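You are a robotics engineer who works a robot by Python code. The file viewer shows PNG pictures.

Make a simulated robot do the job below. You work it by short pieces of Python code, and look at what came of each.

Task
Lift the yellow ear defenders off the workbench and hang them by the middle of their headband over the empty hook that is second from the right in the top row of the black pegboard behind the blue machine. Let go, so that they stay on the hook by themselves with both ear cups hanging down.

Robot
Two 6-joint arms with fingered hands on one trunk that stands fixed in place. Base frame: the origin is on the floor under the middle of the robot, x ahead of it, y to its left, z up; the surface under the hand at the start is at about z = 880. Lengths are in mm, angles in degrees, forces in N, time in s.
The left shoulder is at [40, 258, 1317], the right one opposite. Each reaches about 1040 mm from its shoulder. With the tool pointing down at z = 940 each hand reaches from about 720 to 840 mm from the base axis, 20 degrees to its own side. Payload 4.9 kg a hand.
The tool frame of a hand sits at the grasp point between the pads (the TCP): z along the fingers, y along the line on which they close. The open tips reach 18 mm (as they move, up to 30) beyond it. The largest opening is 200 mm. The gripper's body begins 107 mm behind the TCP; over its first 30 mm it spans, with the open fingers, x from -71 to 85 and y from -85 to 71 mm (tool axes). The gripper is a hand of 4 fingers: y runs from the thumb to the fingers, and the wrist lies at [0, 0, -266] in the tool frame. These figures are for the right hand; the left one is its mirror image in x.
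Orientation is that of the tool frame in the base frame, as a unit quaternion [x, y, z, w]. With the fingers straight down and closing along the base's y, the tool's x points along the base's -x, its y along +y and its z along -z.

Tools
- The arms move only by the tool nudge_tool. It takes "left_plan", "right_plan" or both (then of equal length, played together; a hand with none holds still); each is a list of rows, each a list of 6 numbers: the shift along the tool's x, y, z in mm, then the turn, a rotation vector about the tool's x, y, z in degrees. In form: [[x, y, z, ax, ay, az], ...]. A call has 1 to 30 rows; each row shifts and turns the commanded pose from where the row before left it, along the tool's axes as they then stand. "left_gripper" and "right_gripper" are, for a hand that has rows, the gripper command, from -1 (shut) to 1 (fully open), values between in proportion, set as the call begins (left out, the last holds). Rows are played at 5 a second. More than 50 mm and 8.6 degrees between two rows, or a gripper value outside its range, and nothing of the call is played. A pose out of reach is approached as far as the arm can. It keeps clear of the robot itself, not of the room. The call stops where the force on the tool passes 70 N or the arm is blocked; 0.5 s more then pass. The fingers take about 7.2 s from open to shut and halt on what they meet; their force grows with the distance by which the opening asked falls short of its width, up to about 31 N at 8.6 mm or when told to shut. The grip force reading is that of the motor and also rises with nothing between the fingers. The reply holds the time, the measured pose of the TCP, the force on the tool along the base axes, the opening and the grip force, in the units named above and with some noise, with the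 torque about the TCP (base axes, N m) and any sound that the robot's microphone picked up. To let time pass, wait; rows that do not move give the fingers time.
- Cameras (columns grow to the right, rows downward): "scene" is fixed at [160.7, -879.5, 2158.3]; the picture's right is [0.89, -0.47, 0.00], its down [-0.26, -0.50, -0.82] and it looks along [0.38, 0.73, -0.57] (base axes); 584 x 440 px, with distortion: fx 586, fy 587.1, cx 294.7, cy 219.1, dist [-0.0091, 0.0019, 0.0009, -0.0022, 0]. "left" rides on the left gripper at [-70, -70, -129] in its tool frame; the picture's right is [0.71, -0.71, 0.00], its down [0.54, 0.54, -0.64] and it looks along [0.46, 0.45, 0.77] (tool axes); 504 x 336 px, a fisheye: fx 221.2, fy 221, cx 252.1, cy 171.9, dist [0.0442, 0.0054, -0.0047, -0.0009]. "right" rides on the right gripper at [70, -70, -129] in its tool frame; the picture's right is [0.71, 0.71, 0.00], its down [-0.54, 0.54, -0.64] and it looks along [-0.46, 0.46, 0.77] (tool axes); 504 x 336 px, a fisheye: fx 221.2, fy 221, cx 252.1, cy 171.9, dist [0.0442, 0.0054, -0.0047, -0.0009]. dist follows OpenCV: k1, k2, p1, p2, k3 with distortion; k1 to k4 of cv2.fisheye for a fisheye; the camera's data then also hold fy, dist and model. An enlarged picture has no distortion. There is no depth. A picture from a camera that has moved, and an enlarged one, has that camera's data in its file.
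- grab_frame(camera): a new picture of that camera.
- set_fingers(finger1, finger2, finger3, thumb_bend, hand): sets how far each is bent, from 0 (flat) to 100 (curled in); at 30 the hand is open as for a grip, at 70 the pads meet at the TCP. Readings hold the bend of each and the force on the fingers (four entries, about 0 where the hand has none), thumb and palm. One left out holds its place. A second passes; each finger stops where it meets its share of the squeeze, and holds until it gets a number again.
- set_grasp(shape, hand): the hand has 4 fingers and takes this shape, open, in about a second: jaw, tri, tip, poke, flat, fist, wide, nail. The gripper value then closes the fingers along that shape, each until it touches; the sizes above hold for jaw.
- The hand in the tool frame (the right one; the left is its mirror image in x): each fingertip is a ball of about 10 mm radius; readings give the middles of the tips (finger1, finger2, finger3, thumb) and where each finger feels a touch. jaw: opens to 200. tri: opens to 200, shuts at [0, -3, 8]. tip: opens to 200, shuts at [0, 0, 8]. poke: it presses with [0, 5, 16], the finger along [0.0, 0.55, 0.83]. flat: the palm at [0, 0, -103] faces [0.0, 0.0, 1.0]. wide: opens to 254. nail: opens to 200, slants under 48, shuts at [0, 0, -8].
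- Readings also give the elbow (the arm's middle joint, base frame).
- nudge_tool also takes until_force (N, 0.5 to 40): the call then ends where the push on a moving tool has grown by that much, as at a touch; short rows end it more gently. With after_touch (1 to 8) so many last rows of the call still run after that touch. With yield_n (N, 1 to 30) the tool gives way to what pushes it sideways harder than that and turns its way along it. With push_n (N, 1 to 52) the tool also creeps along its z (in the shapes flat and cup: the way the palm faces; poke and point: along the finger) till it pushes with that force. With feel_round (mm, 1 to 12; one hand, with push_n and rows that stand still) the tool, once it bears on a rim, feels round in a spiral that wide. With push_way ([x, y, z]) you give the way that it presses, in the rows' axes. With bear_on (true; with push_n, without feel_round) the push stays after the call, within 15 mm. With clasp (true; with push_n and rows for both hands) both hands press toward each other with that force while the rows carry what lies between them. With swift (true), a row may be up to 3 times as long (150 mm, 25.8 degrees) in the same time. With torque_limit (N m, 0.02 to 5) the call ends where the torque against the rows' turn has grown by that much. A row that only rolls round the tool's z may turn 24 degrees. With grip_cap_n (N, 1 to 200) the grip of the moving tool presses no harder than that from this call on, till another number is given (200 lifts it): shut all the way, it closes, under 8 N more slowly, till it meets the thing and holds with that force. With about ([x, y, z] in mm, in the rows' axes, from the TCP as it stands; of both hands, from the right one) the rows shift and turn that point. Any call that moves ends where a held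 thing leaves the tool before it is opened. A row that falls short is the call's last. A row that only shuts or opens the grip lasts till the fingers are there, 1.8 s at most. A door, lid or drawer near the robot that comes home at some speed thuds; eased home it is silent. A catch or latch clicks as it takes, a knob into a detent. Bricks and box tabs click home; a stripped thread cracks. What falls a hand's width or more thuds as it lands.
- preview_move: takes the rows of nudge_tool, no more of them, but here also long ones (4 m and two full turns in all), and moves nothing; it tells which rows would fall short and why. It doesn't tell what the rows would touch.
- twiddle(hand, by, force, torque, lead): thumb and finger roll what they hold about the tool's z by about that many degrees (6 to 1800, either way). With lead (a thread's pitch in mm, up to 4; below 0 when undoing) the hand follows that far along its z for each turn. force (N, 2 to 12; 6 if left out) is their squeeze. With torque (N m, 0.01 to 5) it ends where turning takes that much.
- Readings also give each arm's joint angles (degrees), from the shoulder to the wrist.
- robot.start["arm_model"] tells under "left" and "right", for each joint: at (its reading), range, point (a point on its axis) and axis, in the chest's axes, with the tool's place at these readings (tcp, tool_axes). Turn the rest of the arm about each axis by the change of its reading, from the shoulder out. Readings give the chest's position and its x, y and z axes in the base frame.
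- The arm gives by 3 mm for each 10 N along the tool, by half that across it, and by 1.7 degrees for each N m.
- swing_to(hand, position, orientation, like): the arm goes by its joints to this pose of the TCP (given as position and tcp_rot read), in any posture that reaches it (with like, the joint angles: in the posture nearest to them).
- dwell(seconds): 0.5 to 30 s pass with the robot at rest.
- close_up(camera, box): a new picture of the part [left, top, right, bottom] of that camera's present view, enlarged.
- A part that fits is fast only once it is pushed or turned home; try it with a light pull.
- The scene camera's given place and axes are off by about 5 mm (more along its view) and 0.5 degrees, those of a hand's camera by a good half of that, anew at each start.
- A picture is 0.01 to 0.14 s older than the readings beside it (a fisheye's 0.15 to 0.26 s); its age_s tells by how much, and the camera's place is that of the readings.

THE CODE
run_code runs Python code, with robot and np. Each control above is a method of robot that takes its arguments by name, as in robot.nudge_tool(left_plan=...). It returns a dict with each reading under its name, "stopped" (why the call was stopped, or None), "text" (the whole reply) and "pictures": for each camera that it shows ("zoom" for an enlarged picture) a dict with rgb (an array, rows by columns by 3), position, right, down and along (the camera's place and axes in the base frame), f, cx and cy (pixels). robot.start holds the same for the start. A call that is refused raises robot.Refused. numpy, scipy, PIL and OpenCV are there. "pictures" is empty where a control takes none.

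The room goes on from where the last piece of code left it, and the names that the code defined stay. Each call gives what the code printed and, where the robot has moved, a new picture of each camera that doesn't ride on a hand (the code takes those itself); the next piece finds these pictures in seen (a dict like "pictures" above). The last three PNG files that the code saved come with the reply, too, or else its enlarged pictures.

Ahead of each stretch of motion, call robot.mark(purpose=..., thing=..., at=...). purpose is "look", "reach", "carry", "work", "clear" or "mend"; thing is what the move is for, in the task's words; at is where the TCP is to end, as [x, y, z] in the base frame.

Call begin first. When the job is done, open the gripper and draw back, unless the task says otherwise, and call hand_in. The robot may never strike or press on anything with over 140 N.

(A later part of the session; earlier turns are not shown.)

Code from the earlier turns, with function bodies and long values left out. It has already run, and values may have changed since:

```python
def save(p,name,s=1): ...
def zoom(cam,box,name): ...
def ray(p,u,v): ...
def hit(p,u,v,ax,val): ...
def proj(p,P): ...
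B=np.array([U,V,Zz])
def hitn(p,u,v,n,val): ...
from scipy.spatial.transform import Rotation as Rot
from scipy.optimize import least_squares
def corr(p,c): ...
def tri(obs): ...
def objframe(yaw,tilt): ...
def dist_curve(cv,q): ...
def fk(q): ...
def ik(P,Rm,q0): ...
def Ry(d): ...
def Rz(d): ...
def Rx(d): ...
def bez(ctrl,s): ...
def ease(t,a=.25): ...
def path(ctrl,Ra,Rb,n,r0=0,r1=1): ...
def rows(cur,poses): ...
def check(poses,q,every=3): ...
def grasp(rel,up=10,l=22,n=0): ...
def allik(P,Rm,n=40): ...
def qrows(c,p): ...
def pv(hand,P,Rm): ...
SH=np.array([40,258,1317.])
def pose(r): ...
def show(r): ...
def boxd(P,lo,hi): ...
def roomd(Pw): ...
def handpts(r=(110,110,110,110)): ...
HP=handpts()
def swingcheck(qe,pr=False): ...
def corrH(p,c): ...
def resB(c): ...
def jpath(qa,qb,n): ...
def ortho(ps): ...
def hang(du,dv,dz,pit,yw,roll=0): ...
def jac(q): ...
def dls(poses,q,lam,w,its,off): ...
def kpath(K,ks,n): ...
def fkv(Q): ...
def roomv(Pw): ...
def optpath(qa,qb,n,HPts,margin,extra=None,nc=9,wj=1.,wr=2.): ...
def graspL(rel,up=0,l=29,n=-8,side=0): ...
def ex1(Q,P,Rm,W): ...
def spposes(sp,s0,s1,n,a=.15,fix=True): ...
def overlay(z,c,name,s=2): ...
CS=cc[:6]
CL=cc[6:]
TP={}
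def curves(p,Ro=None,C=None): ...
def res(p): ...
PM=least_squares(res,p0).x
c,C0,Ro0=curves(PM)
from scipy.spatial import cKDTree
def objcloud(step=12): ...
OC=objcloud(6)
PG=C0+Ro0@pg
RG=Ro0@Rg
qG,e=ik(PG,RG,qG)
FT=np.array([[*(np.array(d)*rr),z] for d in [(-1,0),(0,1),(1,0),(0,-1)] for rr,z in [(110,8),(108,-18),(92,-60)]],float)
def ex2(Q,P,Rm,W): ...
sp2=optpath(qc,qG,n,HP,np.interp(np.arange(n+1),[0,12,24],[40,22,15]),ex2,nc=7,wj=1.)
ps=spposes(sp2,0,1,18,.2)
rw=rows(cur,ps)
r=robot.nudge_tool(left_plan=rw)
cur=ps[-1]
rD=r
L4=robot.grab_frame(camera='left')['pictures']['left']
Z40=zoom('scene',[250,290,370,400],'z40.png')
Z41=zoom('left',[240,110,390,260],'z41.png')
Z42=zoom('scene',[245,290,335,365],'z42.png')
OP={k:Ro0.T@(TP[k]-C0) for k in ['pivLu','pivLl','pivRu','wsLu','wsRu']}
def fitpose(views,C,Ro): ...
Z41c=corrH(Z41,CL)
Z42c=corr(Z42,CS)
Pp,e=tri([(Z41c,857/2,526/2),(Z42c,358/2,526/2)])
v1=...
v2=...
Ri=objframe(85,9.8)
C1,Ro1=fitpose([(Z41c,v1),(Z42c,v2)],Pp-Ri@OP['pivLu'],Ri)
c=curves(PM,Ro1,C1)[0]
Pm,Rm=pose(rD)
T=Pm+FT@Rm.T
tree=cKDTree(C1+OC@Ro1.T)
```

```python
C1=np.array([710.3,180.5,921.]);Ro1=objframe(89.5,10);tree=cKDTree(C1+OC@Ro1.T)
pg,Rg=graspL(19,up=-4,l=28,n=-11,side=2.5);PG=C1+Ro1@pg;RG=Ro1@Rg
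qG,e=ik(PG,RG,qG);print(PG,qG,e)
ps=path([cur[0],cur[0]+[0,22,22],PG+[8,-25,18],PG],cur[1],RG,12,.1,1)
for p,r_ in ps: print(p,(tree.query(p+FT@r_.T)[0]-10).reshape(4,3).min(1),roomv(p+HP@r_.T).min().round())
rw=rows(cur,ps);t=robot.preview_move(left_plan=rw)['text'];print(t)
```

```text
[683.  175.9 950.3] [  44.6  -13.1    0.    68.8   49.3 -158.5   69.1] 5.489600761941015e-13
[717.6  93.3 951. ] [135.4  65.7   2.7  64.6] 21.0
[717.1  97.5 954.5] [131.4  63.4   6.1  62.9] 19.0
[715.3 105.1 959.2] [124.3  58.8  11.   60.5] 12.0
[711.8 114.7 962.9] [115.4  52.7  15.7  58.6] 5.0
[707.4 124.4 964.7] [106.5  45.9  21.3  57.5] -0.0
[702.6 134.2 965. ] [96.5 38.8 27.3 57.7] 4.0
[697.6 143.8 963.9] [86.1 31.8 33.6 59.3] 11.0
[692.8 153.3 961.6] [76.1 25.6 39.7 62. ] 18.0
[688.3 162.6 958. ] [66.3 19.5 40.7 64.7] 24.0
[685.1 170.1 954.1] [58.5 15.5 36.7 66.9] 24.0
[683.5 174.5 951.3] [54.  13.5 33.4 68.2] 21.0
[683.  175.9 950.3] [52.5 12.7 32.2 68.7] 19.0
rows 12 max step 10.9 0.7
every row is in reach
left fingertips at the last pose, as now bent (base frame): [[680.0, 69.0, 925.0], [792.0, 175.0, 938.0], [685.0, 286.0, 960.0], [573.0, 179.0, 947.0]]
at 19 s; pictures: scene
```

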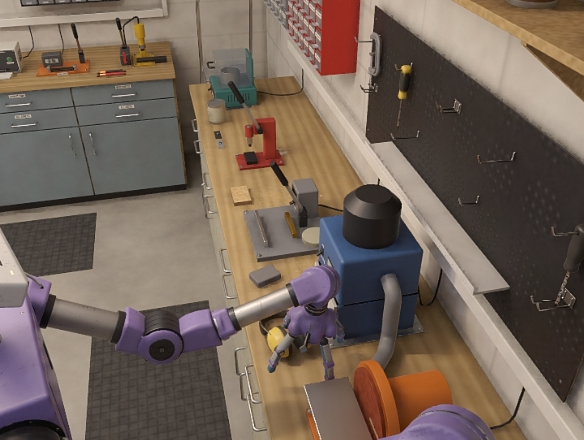

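```python
pg,Rg=graspL(19,up=-4,l=28,n=-10.5,side=1.5);PG=C1+Ro1@pg;RG=Ro1@Rg
qG,e=ik(PG,RG,qG);print(PG,qG,e)
ps=path([cur[0],cur[0]+[-1,14,24],PG+[-1,-55,18],PG],cur[1],RG,12,.1,1)
cl=[]
for p,r_ in ps: cl.append(roomv(p+HP@r_.T).min());print(p,(tree.query(p+FT@r_.T)[0]-10).reshape(4,3).min(1),cl[-1].round())
rw=rows(cur,ps);t=robot.preview_move(left_plan=rw)['text'];print(t)
if t.startswith('every') and min(cl)>9:
    robot.mark(purpose='mend',thing='yellow ear defenders',at=PG.round().tolist())
    r=robot.nudge_tool(left_plan=rw);show(r);cur=ps[-1];rE=r
    c=curves(PM,Ro1,C1)[0]
    L5=robot.grab_frame(camera='left')['pictures']['left'];overlay(corrH(L5,CL),c,'l5.png')
    Z50=zoom('scene',[240,290,340,370],'z50.png');overlay(corr(Z50,CS),c,'z50.png')
```

```text
[682.7 175.8 949.8] [  43.8  -13.3    0.    70.1   47.5 -157.1   67.7] 6.754146794904034e-13
[717.5  93.  951.4] [135.8  65.9   2.8  65. ] 21.0
[716.4  96.1 955.9] [132.9  63.8   6.7  64.6] 20.0
[712.4 102.2 961.8] [127.6  58.6   9.4  65.1] 16.0
[705.6 110.4 965.1] [120.6  50.2  12.5  66.3] 10.0
[698.8 119.4 965.5] [111.1  41.1  16.9  67.1] 8.0
[693.  128.9 964. ] [101.   32.1  22.3  67.5] 12.0
[688.5 138.9 961.5] [90.6 24.2 28.  68.1] 19.0
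[685.4 149.2 958.4] [79.8 18.6 34.5 68.9] 24.0
[683.5 159.8 955.1] [68.9 15.1 35.  68.9] 28.0
[682.8 168.7 952.1] [59.8 13.4 33.7 68.8] 26.0
[682.7 174.  950.4] [54.4 13.2 32.1 68.6] 21.0
[682.7 175.8 949.8] [52.6 12.9 31.4 68.5] 19.0
rows 12 max step 11.2 0.7
every row is in reach
left fingertips at the last pose, as now bent (base frame): [[681.0, 68.0, 925.0], [792.0, 175.0, 939.0], [685.0, 286.0, 959.0], [573.0, 179.0, 945.0]]
at 19 s; pictures: scene
```

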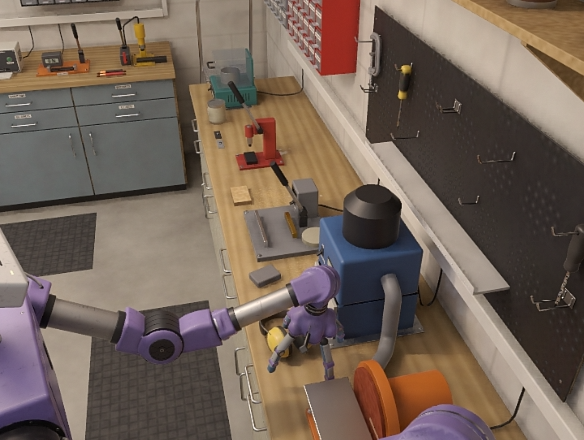

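```python
ps=path([cur[0],cur[0]+[-2,12,25],PG+[-3,-60,18],PG],cur[1],RG,12,.1,1)
print([(float((tree.query(p+FT@r_.T)[0]-10).min().round()),float(roomv(p+HP@r_.T).min().round())) for p,r_ in ps])
rw=rows(cur,ps)
robot.mark(purpose='mend',thing='yellow ear defenders',at=PG.round().tolist())
r=robot.nudge_tool(left_plan=rw);show(r);cur=ps[-1];rE=r
c=curves(PM,Ro1,C1)[0]
L5=robot.grab_frame(camera='left')['pictures']['left'];overlay(corrH(L5,CL),c,'l5.png')
Z50=zoom('scene',[240,290,340,370],'z50.png');overlay(corr(Z50,CS),c,'z50.png')
```

```text
[(3.0, 21.0), (6.0, 21.0), (9.0, 17.0), (12.0, 12.0), (16.0, 10.0), (21.0, 14.0), (23.0, 20.0), (18.0, 25.0), (14.0, 29.0), (13.0, 26.0), (13.0, 21.0), (13.0, 19.0)]
rows 12 max step 11.4 0.7
stopped None
  time_s: 21.4
  left_position: [683.1, 173.6, 949.6]
  left_tcp_rot: [0.712, 0.698, 0.044, -0.066]
  left_force: [-0.1, 0.6, 0.1]
  left_moment: [0.03, -0.03, -0.01]
  left_opening: 199.8
  left_grasp_force: 0.1
  left_shape: jaw
  left_bend: [30.0, 30.0, 30.0, 30.0]
  left_finger forces: [0.0, 0.1, 0.0, 0.0, 0.0, 0.1]
  left_fingertips: [[-110.3, 0.4, 8.7], [-0.3, 110.1, 8.6], [110.4, 0.6, 7.8], [-0.4, -110.4, 7.6]]
  left_joint angles: [44.0, -13.3, 0.0, 69.8, 47.9, -157.4, 67.9]
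  left_elbow: [315.9, 173.8, 1078.3]
  left joints allow a turn about the tool's z of: [240.0, -100.0]
z50.png (443, 584, 3) {'position': array([ 160.7, -879.5, 2158.3]), 'right': array([ 0.9, -0.5,  0. ]), 'down': array([-0.3, -0.5, -0.8]), 'along': array([ 0.4,  0.7, -0.6]), 'f': 3246.7, 'cx': 317.3, 'cy': -392.1, 'age_s': 0.087}
at 21 s; pictures: scene, l5.png, z50.png
```

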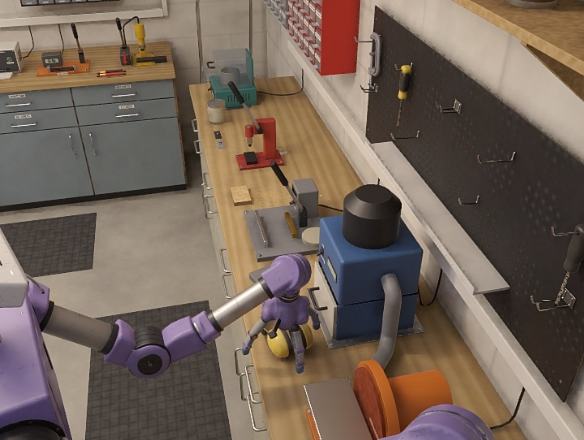

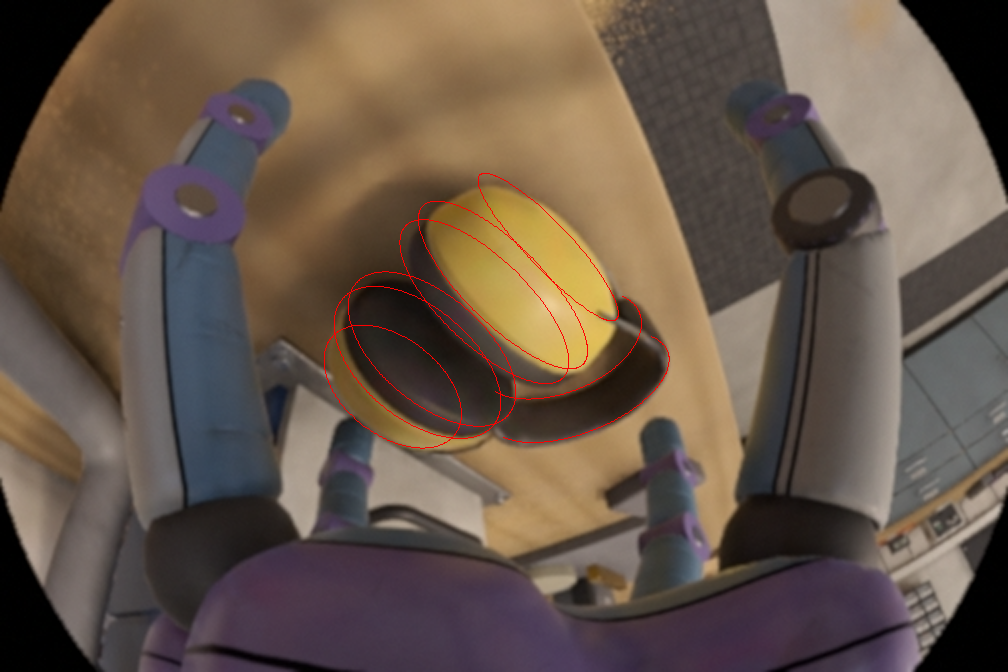

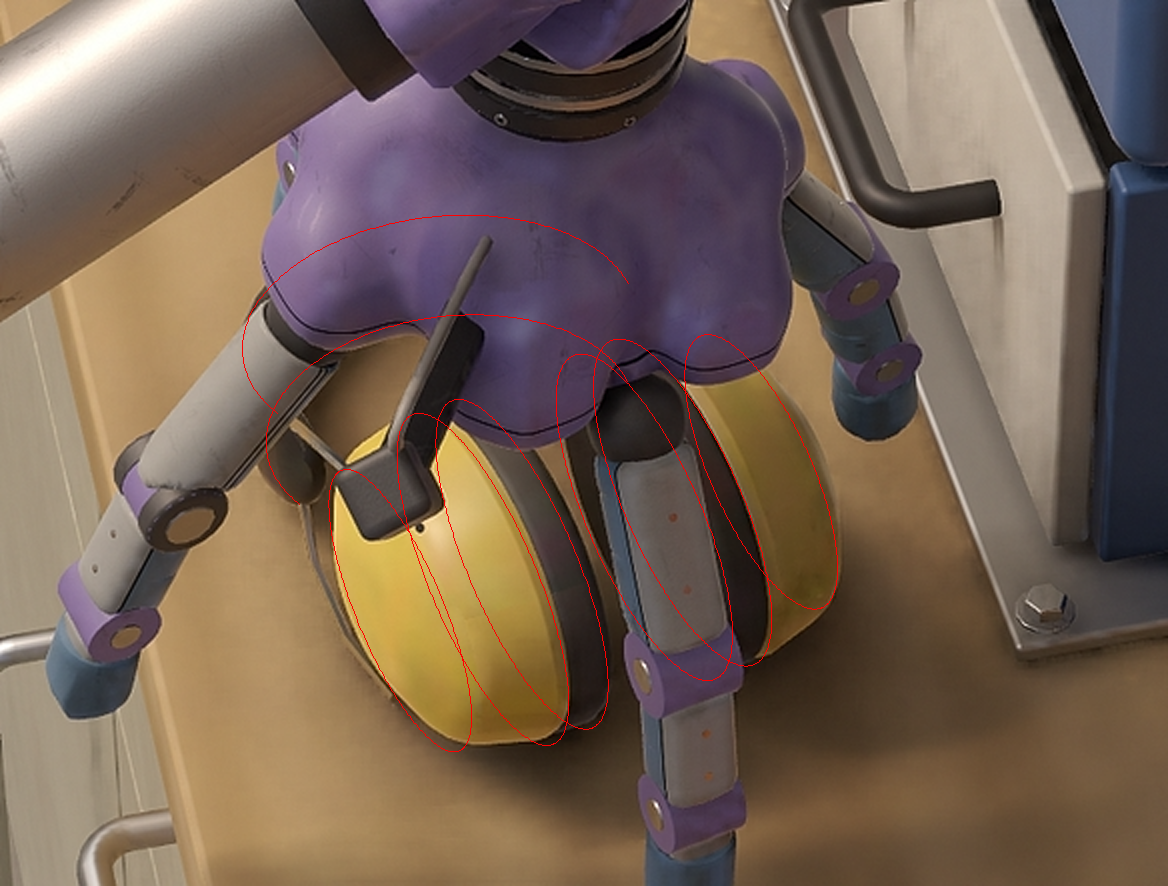

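```python
robot.mark(purpose='reach',thing='yellow ear defenders',at=PG.round().tolist())
r=robot.set_fingers(finger1=48.5,finger2=32.5,finger3=47,thumb_bend=53.5,hand='left');show(r)
Pm,Rm=pose(r);T=Pm+np.array(r['left_fingertips'])@Rm.T;print((T-C1)@Ro1,tree.query(T)[0]-10)
L6=robot.grab_frame(camera='left')['pictures']['left'];overlay(corrH(L6,CL),c,'l6.png')
```

```text
stopped None
  time_s: 22.7
  left_position: [682.5, 176.5, 950.0]
  left_tcp_rot: [0.711, 0.698, 0.045, -0.066]
  left_force: [-0.1, 0.0, 0.0]
  left_mean force: [-0.03, 0.08, -0.07]
  left_moment: [-0.03, 0.0, -0.01]
  left_opening: 85.5
  left_grasp_force: 0.0
  left_shape: fingers
  left_bend: [43.0, 32.0, 42.0, 39.0]
  left_finger forces: [0.0, 0.0, 0.0, 0.1, 0.1, 0.0]
  left_fingertips: [[-76.8, 0.3, 11.9], [0.3, 104.8, 7.8], [80.0, 0.8, 11.9], [0.3, -64.6, 13.0]]
  left_joint angles: [44.1, -13.2, 0.0, 69.7, 47.9, -157.3, 67.8]
  left_elbow: [317.6, 172.1, 1079.4]
[[  8.4  28.7 -78. ]
 [-17.2 -76.8  -6.6]
 [-42.6  26.4  70.3]
 [-17.7  92.7  -4.6]] [18.5  7.7 21.9 23.2]
at 23 s; pictures: scene, l6.png
```

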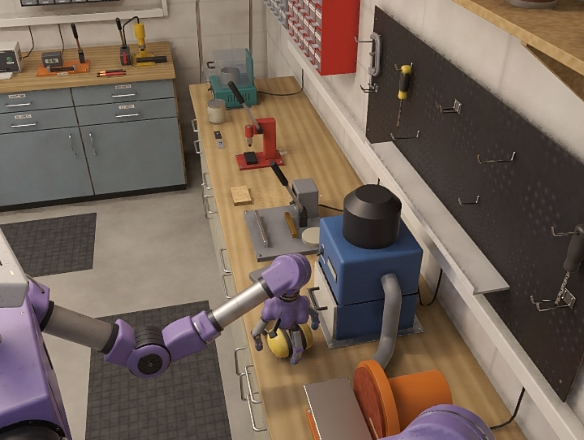

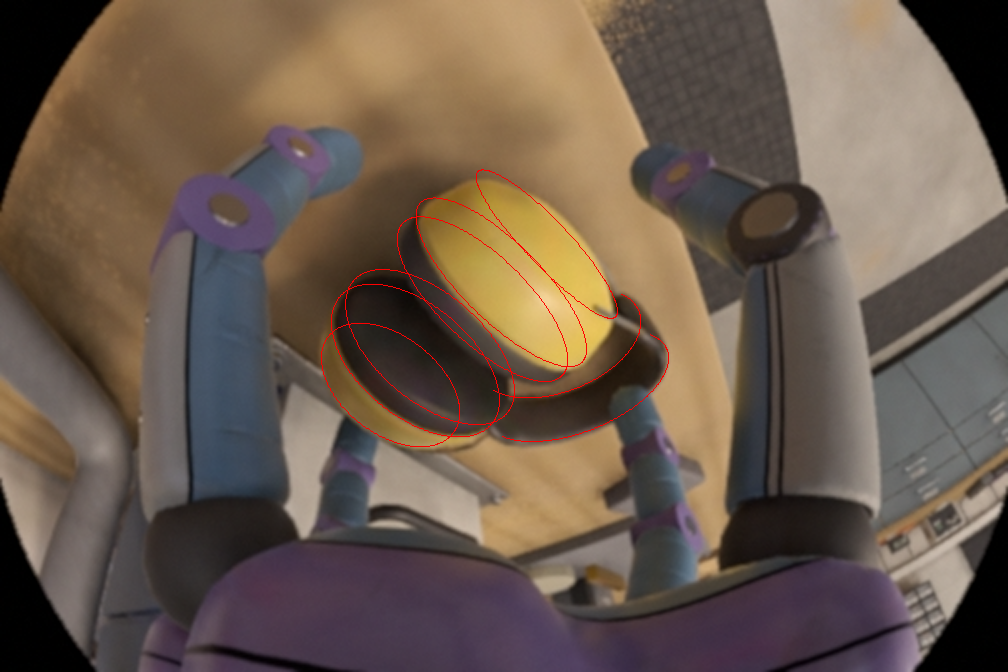

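```python
PG=cur[0]+4*cur[1][:,2]
robot.mark(purpose='reach',thing='yellow ear defenders',at=PG.round().tolist())
r=robot.nudge_tool(left_plan=[[0,0,2,0,0,0],[0,0,2,0,0,0]]);show(r);cur=(PG,cur[1])
Pm,Rm=pose(r);T=Pm+np.array(r['left_fingertips'])@Rm.T;print((T-C1)@Ro1,tree.query(T)[0]-10)
```

```text
stopped None
  time_s: 23.5
  left_position: [683.2, 175.2, 947.0]
  left_tcp_rot: [0.711, 0.698, 0.045, -0.066]
  left_force: [0.4, 0.5, 1.1]
  left_moment: [0.02, 0.0, -0.05]
  left_opening: 68.7
  left_grasp_force: 0.0
  left_shape: fingers
  left_bend: [48.0, 32.0, 47.0, 53.0]
  left_finger forces: [0.0, 0.0, 0.0, 0.1, 0.1, 0.0]
  left_fingertips: [[-64.6, -0.3, 8.6], [0.3, 104.8, 7.8], [68.2, 0.6, 7.9], [0.5, -52.2, 7.7]]
  left_joint angles: [43.9, -13.2, 0.0, 69.5, 46.9, -156.2, 67.0]
  left_elbow: [312.4, 172.0, 1077.7]
  left joints allow a turn about the tool's z of: [240.0, -100.0]
[[  4.5  28.4 -68.2]
 [-14.  -77.5  -7.3]
 [-39.4  25.9  57.1]
 [-19.2  79.4  -6.9]] [ 8.6  7.7 12.3 10.5]
at 24 s; pictures: scene
```

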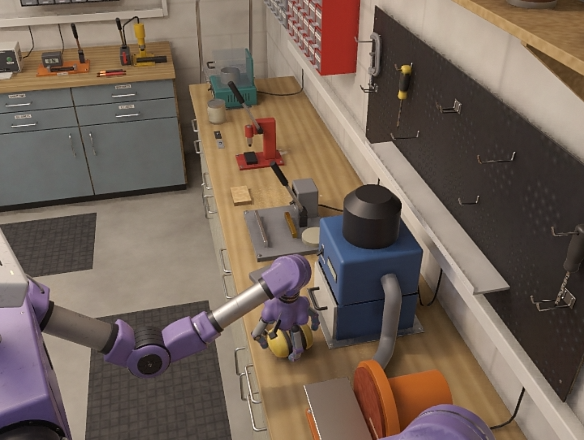

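```python
robot.mark(purpose='reach',thing='yellow ear defenders',at=PG.round().tolist())
r=robot.set_fingers(finger1=56,finger2=40,finger3=56.5,thumb_bend=62,hand='left');show(r)
r=robot.dwell(seconds=0.5);show(r);rF=r
Pm,Rm=pose(r);T=Pm+np.array(r['left_fingertips'])@Rm.T;print((T-C1)@Ro1,tree.query(T)[0]-10)
Z60=zoom('left',[150,70,350,240],'z60.png');overlay(corrH(Z60,CL),c,'z60.png')
```

```text
stopped None
  time_s: 24.8
  left_position: [683.0, 175.4, 946.2]
  left_tcp_rot: [0.711, 0.698, 0.045, -0.067]
  left_force: [0.7, 0.8, 0.4]
  left_mean force: [-0.25, 0.02, 0.22]
  left_moment: [0.07, 0.07, 0.02]
  left_opening: 33.4
  left_grasp_force: 20.9
  left_shape: fingers
  left_bend: [57.0, 27.0, 54.0, 62.0]
  left_finger forces: [7.0, 15.5, 4.1, 0.0, 14.7, 0.0]
  left_fingertips: [[-44.5, -2.7, 7.6], [0.0, 115.6, 3.0], [50.6, -0.2, 9.1], [0.2, -24.3, 4.9]]
  left_touch: [[-36.4, 1.1, 8.5], [-0.1, 108.4, 2.7], [44.9, 0.9, 12.0], [-0.2, -17.3, 6.2]]
  left_joint angles: [43.9, -13.2, 0.0, 69.4, 46.8, -156.2, 67.0]
  left_elbow: [314.9, 172.3, 1078.0]
stopped None
  time_s: 25.3
  left_position: [683.3, 174.3, 947.9]
  left_tcp_rot: [0.711, 0.698, 0.045, -0.066]
  left_force: [-1.2, -0.1, 1.4]
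  left_mean force: [-0.46, -0.11, 0.31]
  left_moment: [0.03, 0.09, 0.01]
  left_opening: 28.5
  left_grasp_force: 16.1
  left_shape: fingers
  left_bend: [58.0, 27.0, 53.0, 63.0]
  left_finger forces: [4.3, 13.6, 1.6, 0.0, 12.0, 0.1]
  left_fingertips: [[-39.7, -3.5, 7.4], [-1.5, 114.8, 3.7], [50.6, -0.2, 9.1], [-0.3, -20.9, 3.1]]
  left_touch: [[-33.3, 0.8, 11.2], [-0.1, 108.6, 3.4], [45.2, -0.7, 13.0], [0.0, -14.8, 5.7]]
  left_joint angles: [43.9, -13.2, 0.0, 69.5, 47.0, -156.4, 67.1]
  left_elbow: [317.6, 176.8, 1078.1]
[[ -5.6  31.1 -46.1]
 [-17.7 -87.7 -11.4]
 [-33.2  26.8  39.8]
 [-23.   47.9 -10.2]] [-6.  18.7 -3.5  0.3]
z60.png (504, 504, 3) {'position': array([ 615.7,   86.7, 1065.3]), 'right': array([-0.7,  0.7,  0.1]), 'down': array([0.6, 0.4, 0.7]), 'along': array([ 0.4,  0.6, -0.7]), 'f': 489.4, 'cx': 257.9, 'cy': 297.9, 'age_s': 0.257}
at 25 s; pictures: scene, z60.png
```

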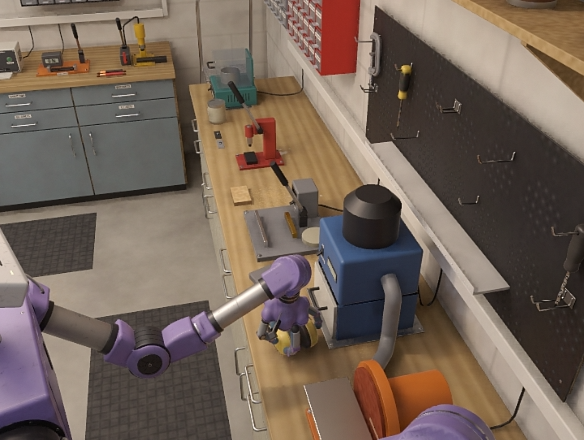

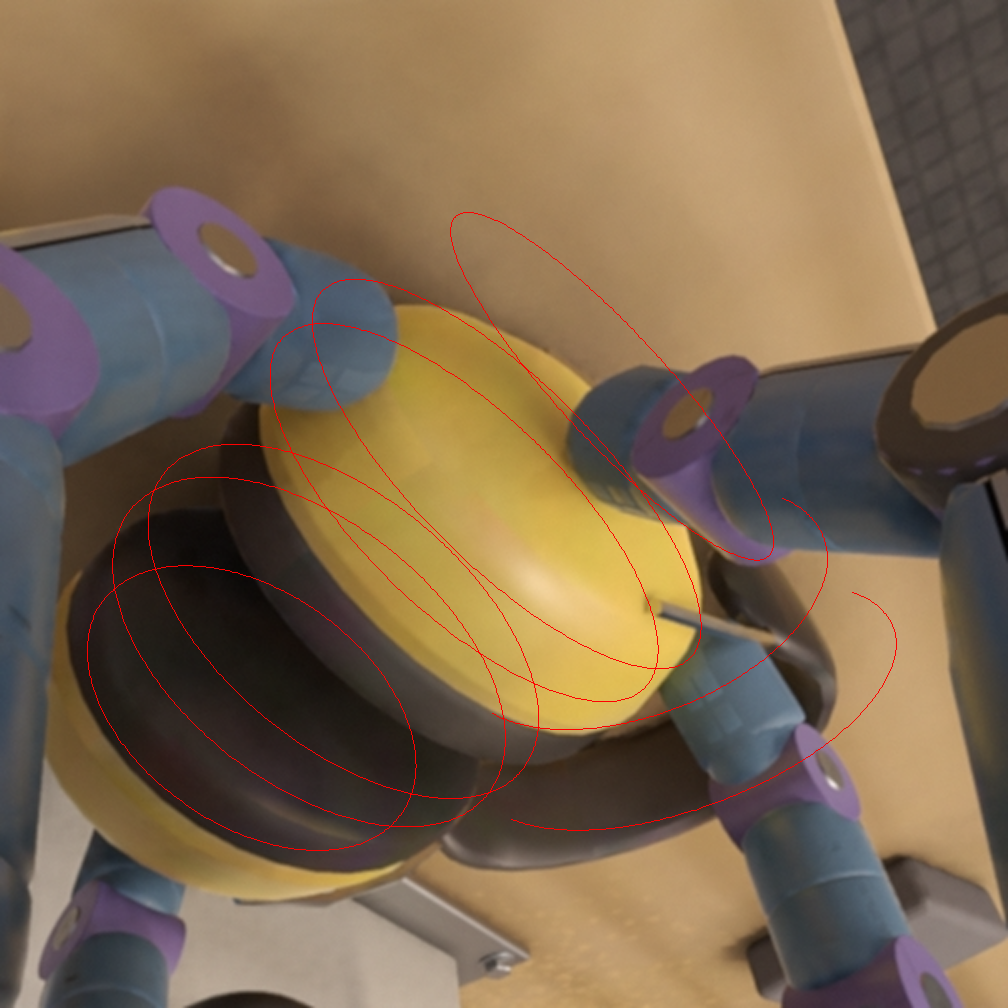

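```python
r=robot.dwell(seconds=1.0);show(r);rF=r
Z61=zoom('left',[150,70,350,240],'z61.png');save(Z61,'z61.png',2)
Z62=zoom('scene',[245,295,335,365],'z62.png');save(Z62,'z62.png',2)
```

```text
stopped None
  time_s: 26.3
  left_position: [683.3, 175.8, 946.4]
  left_tcp_rot: [0.711, 0.698, 0.047, -0.068]
  left_force: [-1.4, -0.5, 2.2]
  left_mean force: [0.05, 0.21, 3.36]
  left_moment: [0.11, 0.14, 0.02]
  left_opening: 45.6
  left_grasp_force: 13.7
  left_shape: fingers
  left_bend: [54.0, 32.0, 54.0, 62.0]
  left_finger forces: [4.7, 7.6, 7.3, 0.0, 6.9, 0.0]
  left_fingertips: [[-50.5, 1.7, 8.6], [-2.1, 106.7, 7.1], [50.1, -2.8, 8.8], [0.1, -32.8, 9.4]]
  left_touch: [[-43.3, 2.4, 11.3], [-1.1, 98.9, 5.8], [45.2, 1.0, 13.4], [0.5, -26.4, 13.1]]
  left_joint angles: [44.0, -13.3, 0.0, 69.5, 46.9, -156.6, 67.2]
  left_elbow: [316.3, 173.0, 1076.7]
z61.png (504, 504, 3) {'position': array([ 615.6,   86.5, 1065.8]), 'right': array([-0.7,  0.7,  0.1]), 'down': array([0.6, 0.4, 0.7]), 'along': array([ 0.4,  0.6, -0.7]), 'f': 489.4, 'cx': 257.9, 'cy': 297.9, 'age_s': 0.256}
z62.png (443, 584, 3) {'position': array([ 160.7, -879.5, 2158.3]), 'right': array([ 0.9, -0.5,  0. ]), 'down': array([-0.3, -0.5, -0.8]), 'along': array([ 0.4,  0.7, -0.6]), 'f': 3709.9, 'cx': 321.2, 'cy': -479.4, 'age_s': 0.124}
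at 26 s; pictures: scene, z61.png, z62.png
```

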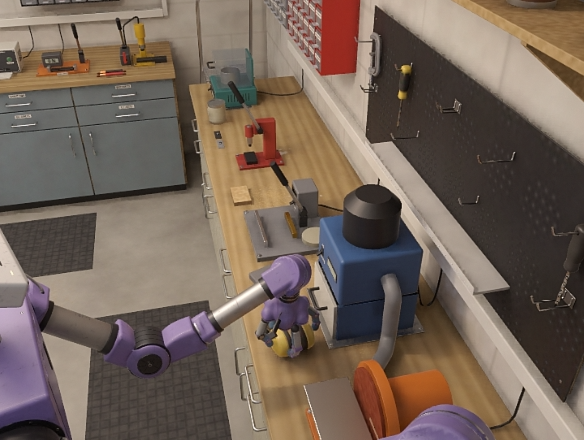

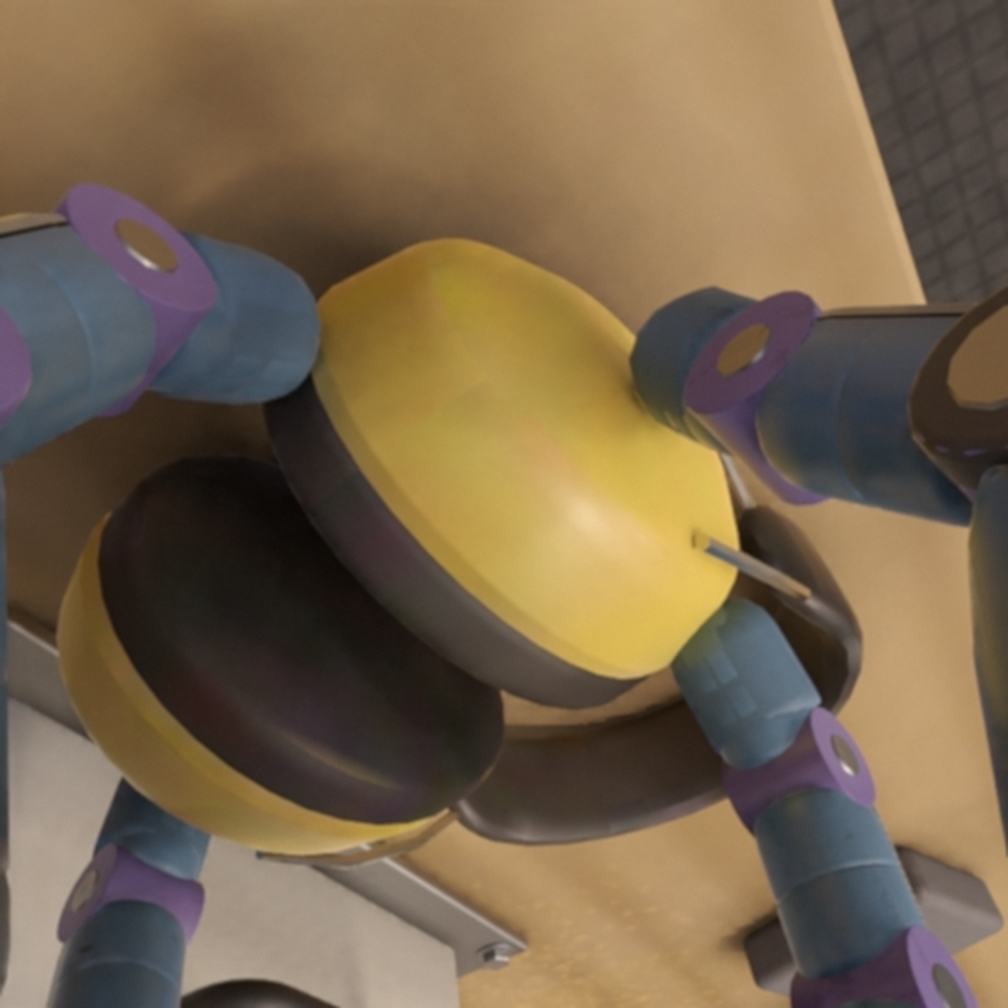

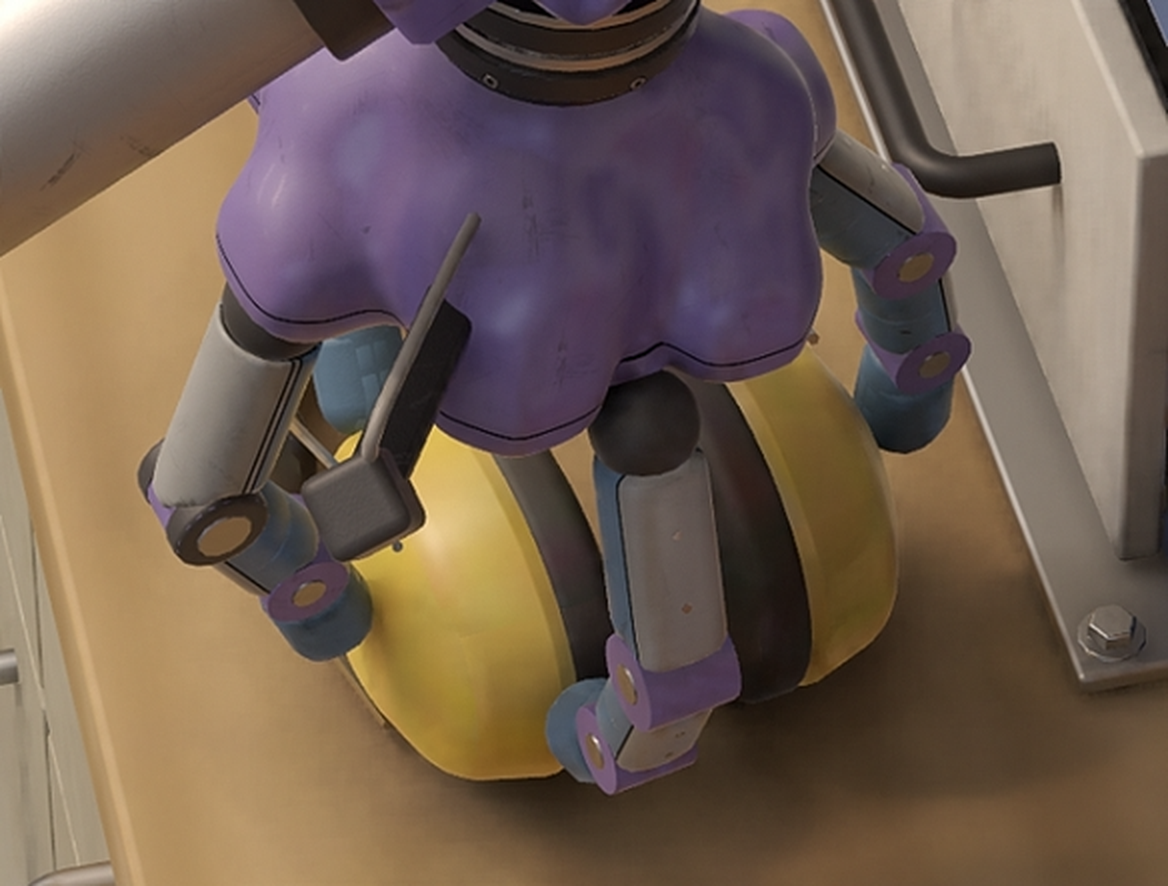

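```python
Z61c=corrH(Z61,CL);Z62c=corr(Z62,CS)
v1={'pivLu':(703,543),'pivRu':(259,856),'rimL':[(325,410),(380,500),(470,600),(560,660),(630,678)],'cuL':[(266,420),(310,520),(400,625),(500,690),(580,707)],'cuR':[(200,458),(502,720),(480,780)],'rimR':[(102,540),(125,660),(220,770),(340,824)],'outR':[(59,630),(100,750),(200,825)],'outL':[(450,240),(737,570)],'bt':[(470,825),(540,838),(650,820),(845,690),(850,630)],'bb':[(520,728),(640,715)]}
v2={'pivRu':(813,338),'pivLl':(385,724),'rimL':[(500,465),(545,570),(572,670)],'cuL':[(555,460),(595,540)],'rimR':[(735,390),(785,520),(812,660)],'outR':[(850,400),(898,540)],'outL':[(360,690),(420,765)]}
C2,Ro2=fitpose([(Z61c,v1),(Z62c,v2)],C1,Ro1)
def rep(C,Ro): print(C,'yaw',np.degrees(np.arctan2(Ro[1,2],Ro[0,2])).round(1),'tilt',np.degrees(np.arcsin(-Ro[2,2])).round(1),np.degrees(np.arcsin(Ro[2,1])).round(1))
rep(C2,Ro2);overlay(Z61c,curves(PM,Ro2,C2)[0],'z61.png')
Pm,Rm=pose(rF);T=Pm+np.array(rF['left_fingertips'])@Rm.T;Tc=Pm+np.array(rF['left_touch'])@Rm.T;print((T-C2)@Ro2,'\n',(Tc-C2)@Ro2)
pg=Ro2.T@(Pm-C2);Rg=Ro2.T@Rm;print(pg)
HK=B.T@np.array([1067,206,1524.])
for deeper in [0,6,12]:
    pg=Ro2.T@(Pm-C2)+deeper*Rg[:,2]
    print(deeper,[(pit,float(np.linalg.norm(hang(0,0,8,pit,0)[0]-266*hang(0,0,8,pit,0)[1][:,2]-SH).round(1))) for pit in (18,20,22,24,26,28)])
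```

```text
rms 1.0396042727888952
[716.8 180.7 920.7] yaw 86.6 tilt 10.8 -0.7
[[  1.1  30.  -55.9]
 [-13.3 -73.3  -6. ]
 [-33.5  37.8  38.4]
 [-16.8  66.1  -9.8]] 
 [[  1.1  29.6 -48.2]
 [-15.1 -65.6  -5.9]
 [-27.4  34.   35.5]
 [-13.3  59.9  -7.8]]
[-24.4  32.9 -11.5]
0 [(18, 765.0), (20, 761.7), (22, 759.1), (24, 757.0), (26, 755.6), (28, 754.9)]
6 [(18, 771.0), (20, 767.7), (22, 765.0), (24, 762.9), (26, 761.4), (28, 760.6)]
12 [(18, 776.9), (20, 773.6), (22, 770.8), (24, 768.7), (26, 767.2), (28, 766.2)]
at 26 s; pictures: z61.png
```

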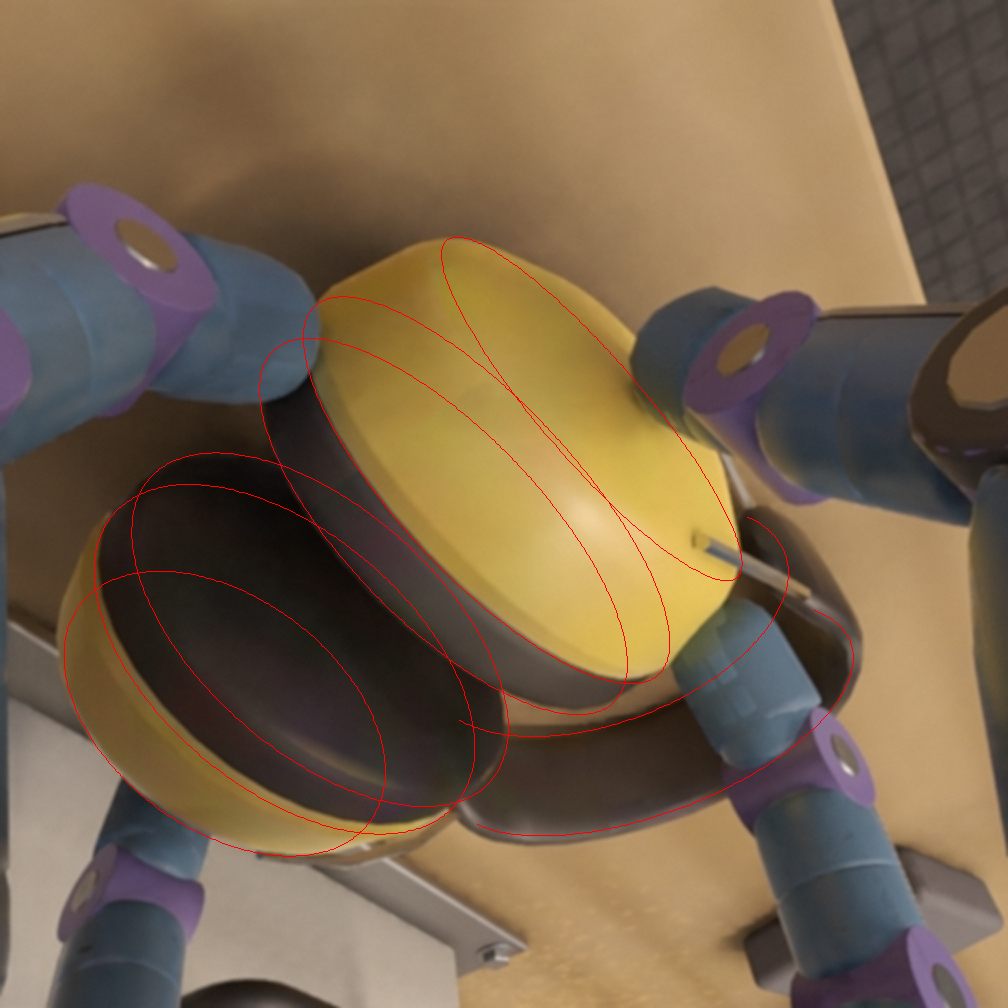

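```python
pg=Ro2.T@(Pm-C2);Rg=Ro2.T@Rm
for a_ in [(0,0,5,16,0),(-5,0,22,16,0),(-30,2,30,15,0),(-55,4,35,14,-1),(-80,8,36,14,-2),(-110,15,36,14,-3)]:
    P,R_=hang(*a_);print(a_,P,ik(P,R_,[80,-18,0,40,0,-30,-80]),np.linalg.norm(P-266*R_[:,2]-SH).round(1))
OBJ=(objcloud(40)[::3]-pg)@Rg
HP2=np.vstack([handpts((50,107,50,33)),OBJ]);print(len(HP2))
PH0,RH0=hang(-80,8,36,14,-2);qH0,e=ik(PH0,RH0,[70,-18,0,50,0,-40,-80])
qc,e=ik(cur[0],cur[1],rF['left_joint angles'])
n=36
def ex3(Q,P,Rm,W): return 6*np.maximum(np.interp(np.arange(len(P)),[0,1,2,4,8],[876,888,900,920,950])-W[:,:,2].min(1),0)
sp3=optpath(qc,qH0,n,HP2,np.interp(np.arange(n+1),[0,6,14,36],[16,28,50,50]),ex3,nc=9,wj=1.5)
Q=sp3(np.linspace(0,1,19));P,Rm_=fkv(Q)
for q,p,r_ in zip(Q,P,Rm_): print(q,B@p,np.round(B@r_[:,2],2).tolist(),np.round(B@r_[:,0],2).tolist(),roomv(p+HP2@r_.T).min().round(),(p+HP2@r_.T)[:,2].min().round())
```

```text
(0, 0, 5, 16, 0) [1032.   -21.1 1398.7] (array([ 82.7, -17.4,   0. ,  22.7, -21.8, -14.6, -61.9]), np.float64(3.9599173371274746e-13)) 768.7
(-5, 0, 22, 16, 0) [1027.2  -19.8 1415.7] (array([ 81.9, -17.5,   0. ,  26.6, -16.3, -18. , -66.1]), np.float64(5.893569371992331e-13)) 765.3
(-30, 2, 30, 15, 0) [1005.7  -12.2 1422.6] (array([ 74. , -18.3,   0. ,  42. ,  -8.4, -25.2, -73.2]), np.float64(5.496161883887237e-13)) 743.2
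(-55, 4, 35, 14, -1) [ 985.1   -3.7 1426.6] (array([ 68.6, -18.5,   0. ,  52.2,  -1.4, -29.6, -79.3]), np.float64(4.918920258067291e-13)) 721.2
(-80, 8, 36, 14, -2) [ 962.7    7.3 1427.6] (array([ 64. , -18.5,   0. ,  61.3,   4.6, -35. , -83.4]), np.float64(8.264131734836626e-13)) 696.7
(-110, 15, 36, 14, -3) [ 936.3   22.4 1427.6] (array([ 59.5, -18.3,   0. ,  70.5,  10.1, -40.8, -86.2]), np.float64(3.514052325841461e-12)) 667.3
142
[  43.6  -13.2    0.    70.    46.6 -155.9   66.7] [616.4 342.3 945.9] [-0.06, 0.15, -0.99] [-0.23, 0.96, 0.16] 20.0 875.0
[  38.3  -15.6    0.    83.3   47.  -156.4   57. ] [608.5 324.  975.3] [0.08, 0.11, -0.99] [-0.09, 0.99, 0.11] 42.0 902.0
[  34.4  -17.3    0.    94.2   49.2 -155.5   46.5] [ 601.2  305.2 1005.4] [0.22, 0.05, -0.97] [0.07, 1.0, 0.07] 24.0 928.0
[  31.4  -18.3    0.   103.1   52.3 -153.    35. ] [ 595.9  285.6 1036.4] [0.35, -0.03, -0.94] [0.24, 0.97, 0.06] 34.0 961.0
[  29.   -18.9    0.   110.5   55.4 -148.7   22.6] [ 592.4  266.2 1069. ] [0.48, -0.12, -0.87] [0.41, 0.91, 0.09] 44.0 1003.0
[  27.5  -19.     0.   115.9   57.6 -143.    10.2] [ 592.4  248.8 1103.1] [0.59, -0.2, -0.78] [0.53, 0.83, 0.18] 38.0 1042.0
[  27.3  -19.     0.   118.6   57.9 -136.6   -1.4] [ 599.5  236.2 1136.5] [0.67, -0.26, -0.7] [0.6, 0.75, 0.29] 49.0 1079.0
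[  28.9  -19.     0.   118.2   55.8 -129.7  -11.4] [ 617.2  230.1 1166.3] [0.73, -0.28, -0.63] [0.61, 0.69, 0.4] 50.0 1112.0
[  31.6  -19.     0.   115.7   52.  -122.7  -20. ] [ 643.6  229.2 1192.9] [0.78, -0.28, -0.57] [0.59, 0.64, 0.49] 51.0 1142.0
[  34.8  -19.     0.   111.9   47.3 -115.4  -27.7] [ 674.1  231.3 1217.5] [0.82, -0.26, -0.52] [0.55, 0.6, 0.58] 55.0 1170.0
[  37.8  -19.     0.   107.9   42.6 -107.9  -34.9] [ 704.6  234.4 1241.1] [0.86, -0.23, -0.46] [0.51, 0.56, 0.65] 66.0 1192.0
[  40.7  -19.     0.   103.8   38.  -100.1  -41.8] [ 734.5  237.8 1264.3] [0.89, -0.2, -0.41] [0.45, 0.52, 0.73] 69.0 1207.0
[ 43.5 -19.    0.   99.3  33.5 -92.  -48.5] [ 764.1  241.  1287.4] [0.92, -0.17, -0.35] [0.39, 0.47, 0.79] 90.0 1222.0
[ 46.4 -19.    0.   94.5  29.2 -83.6 -55.1] [ 793.5  243.6 1311. ] [0.95, -0.14, -0.28] [0.31, 0.42, 0.85] 98.0 1238.0
[ 49.4 -19.    0.   89.2  24.8 -74.9 -61.6] [ 822.6  245.6 1334.7] [0.97, -0.11, -0.21] [0.24, 0.36, 0.9] 104.0 1254.0
[ 52.6 -19.    0.   83.4  20.3 -65.7 -67.7] [ 851.   247.3 1358.2] [0.99, -0.08, -0.14] [0.15, 0.29, 0.94] 99.0 1270.0
[ 56.  -19.    0.   77.   15.3 -56.  -73.4] [ 878.5  248.4 1381.5] [1.0, -0.04, -0.06] [0.07, 0.21, 0.97] 103.0 1286.0
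[ 59.7 -18.9   0.   69.7  10.1 -45.8 -78.6] [ 904.9  248.9 1404.7] [1.0, -0.01, 0.02] [-0.02, 0.13, 0.99] 104.0 1304.0
[ 64.  -18.5   0.   61.3   4.6 -35.  -83.4] [ 930.   248.9 1427.6] [0.99, 0.01, 0.11] [-0.11, 0.04, 0.99] 86.0 1322.0
at 26 s; pictures: none, as the robot has not moved
```

```python
PHf=hang(0,0,5,16,0)[0]
P1=cur[0]+[-5,-6,26];R1=Rz(-2)@Ry(-5)@cur[1];print(ik(P1,R1,qc))
ps=path([cur[0],cur[0]+[0,0,13],P1],cur[1],R1,6,.1,1);rw=rows(cur,ps)
robot.mark(purpose='carry',thing='yellow ear defenders',at=PHf.round().tolist())
r=robot.nudge_tool(left_plan=rw+[[0]*6]*3);show(r);cur=ps[-1];rG=r
Z70=zoom('left',[150,70,350,240],'z70.png')
def inhand(r):
    Pm,Rm=pose(r);Ro=Rm@Rg.T;return Pm-Ro@pg,Ro
Cx,Rx_=inhand(r);overlay(corrH(Z70,CL),curves(PM,Rx_,Cx)[0],'z70.png')
```

```text
(array([  40.6,  -15.4,    0. ,   78.6,   43.5, -156.1,   63.3]), np.float64(3.765637977238606e-12))
rows 6 max step 6.1 1.6
stopped stopped in row 6 (left hand): the held thing left the tool; the commanded pose is now the measured one
  time_s: 27.9
  left_position: [679.5, 170.0, 971.6]
  left_tcp_rot: [0.719, 0.69, 0.079, -0.032]
  left_force: [-0.3, 0.1, 0.4]
  left_moment: [0.0, -0.02, 0.0]
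  left_opening: 39.6
  left_grasp_force: 0.1
  left_shape: fingers
  left_bend: [56.0, 37.0, 60.0, 62.0]
  left_finger forces: [0.0, 0.0, 0.0, 0.1, 0.0, 0.0]
  left_fingertips: [[-44.8, -0.2, 7.5], [-0.7, 92.1, 8.7], [35.5, -1.4, 7.1], [-0.7, -31.4, 8.2]]
  left_joint angles: [40.8, -15.4, 0.0, 78.3, 43.1, -155.8, 63.2]
  left_elbow: [299.9, 158.8, 1064.0]
  left joints allow a turn about the tool's z of: [230.0, -110.0]
  stopped in row 6 (left hand): the held thing left the tool; the commanded pose is now the measured one
z70.png (504, 504, 3) {'position': array([ 598.6,   84.4, 1083.5]), 'right': array([-0.7,  0.7,  0.1]), 'down': array([0.5, 0.4, 0.8]), 'along': array([ 0.5,  0.5, -0.7]), 'f': 489.4, 'cx': 257.9, 'cy': 297.9, 'age_s': 0.233}
at 28 s; pictures: scene, z70.png
```

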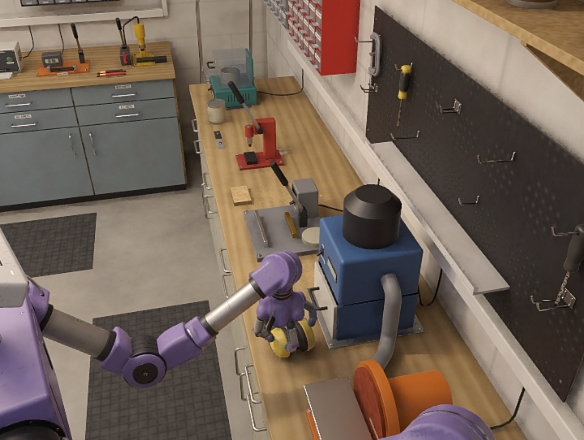

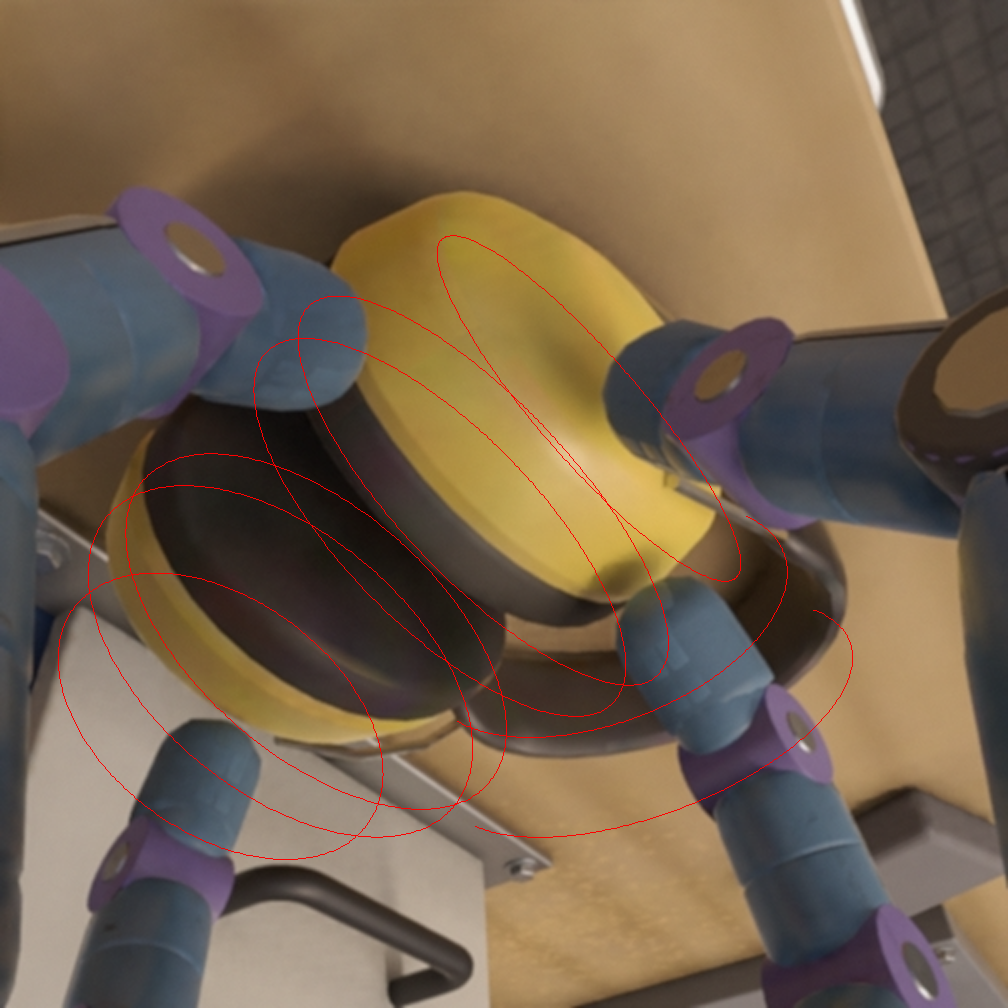

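```python
cur=pose(rG)
Z71=zoom('left',[150,70,350,240],'z71.png');Z72=zoom('scene',[245,295,335,365],'z72.png')
c=curves(PM,Ro2,C2)[0];overlay(corrH(Z71,CL),c,'z71.png');overlay(corr(Z72,CS),c,'z72.png')
```

```text
z71.png (504, 504, 3) {'position': array([ 598.6,   84.4, 1083.5]), 'right': array([-0.7,  0.7,  0.1]), 'down': array([0.5, 0.4, 0.8]), 'along': array([ 0.5,  0.5, -0.7]), 'f': 489.4, 'cx': 257.9, 'cy': 297.9, 'age_s': 0.233}
z72.png (443, 584, 3) {'position': array([ 160.7, -879.5, 2158.3]), 'right': array([ 0.9, -0.5,  0. ]), 'down': array([-0.3, -0.5, -0.8]), 'along': array([ 0.4,  0.7, -0.6]), 'f': 3709.9, 'cx': 321.2, 'cy': -479.4, 'age_s': 0.102}
at 28 s; pictures: z71.png, z72.png
```

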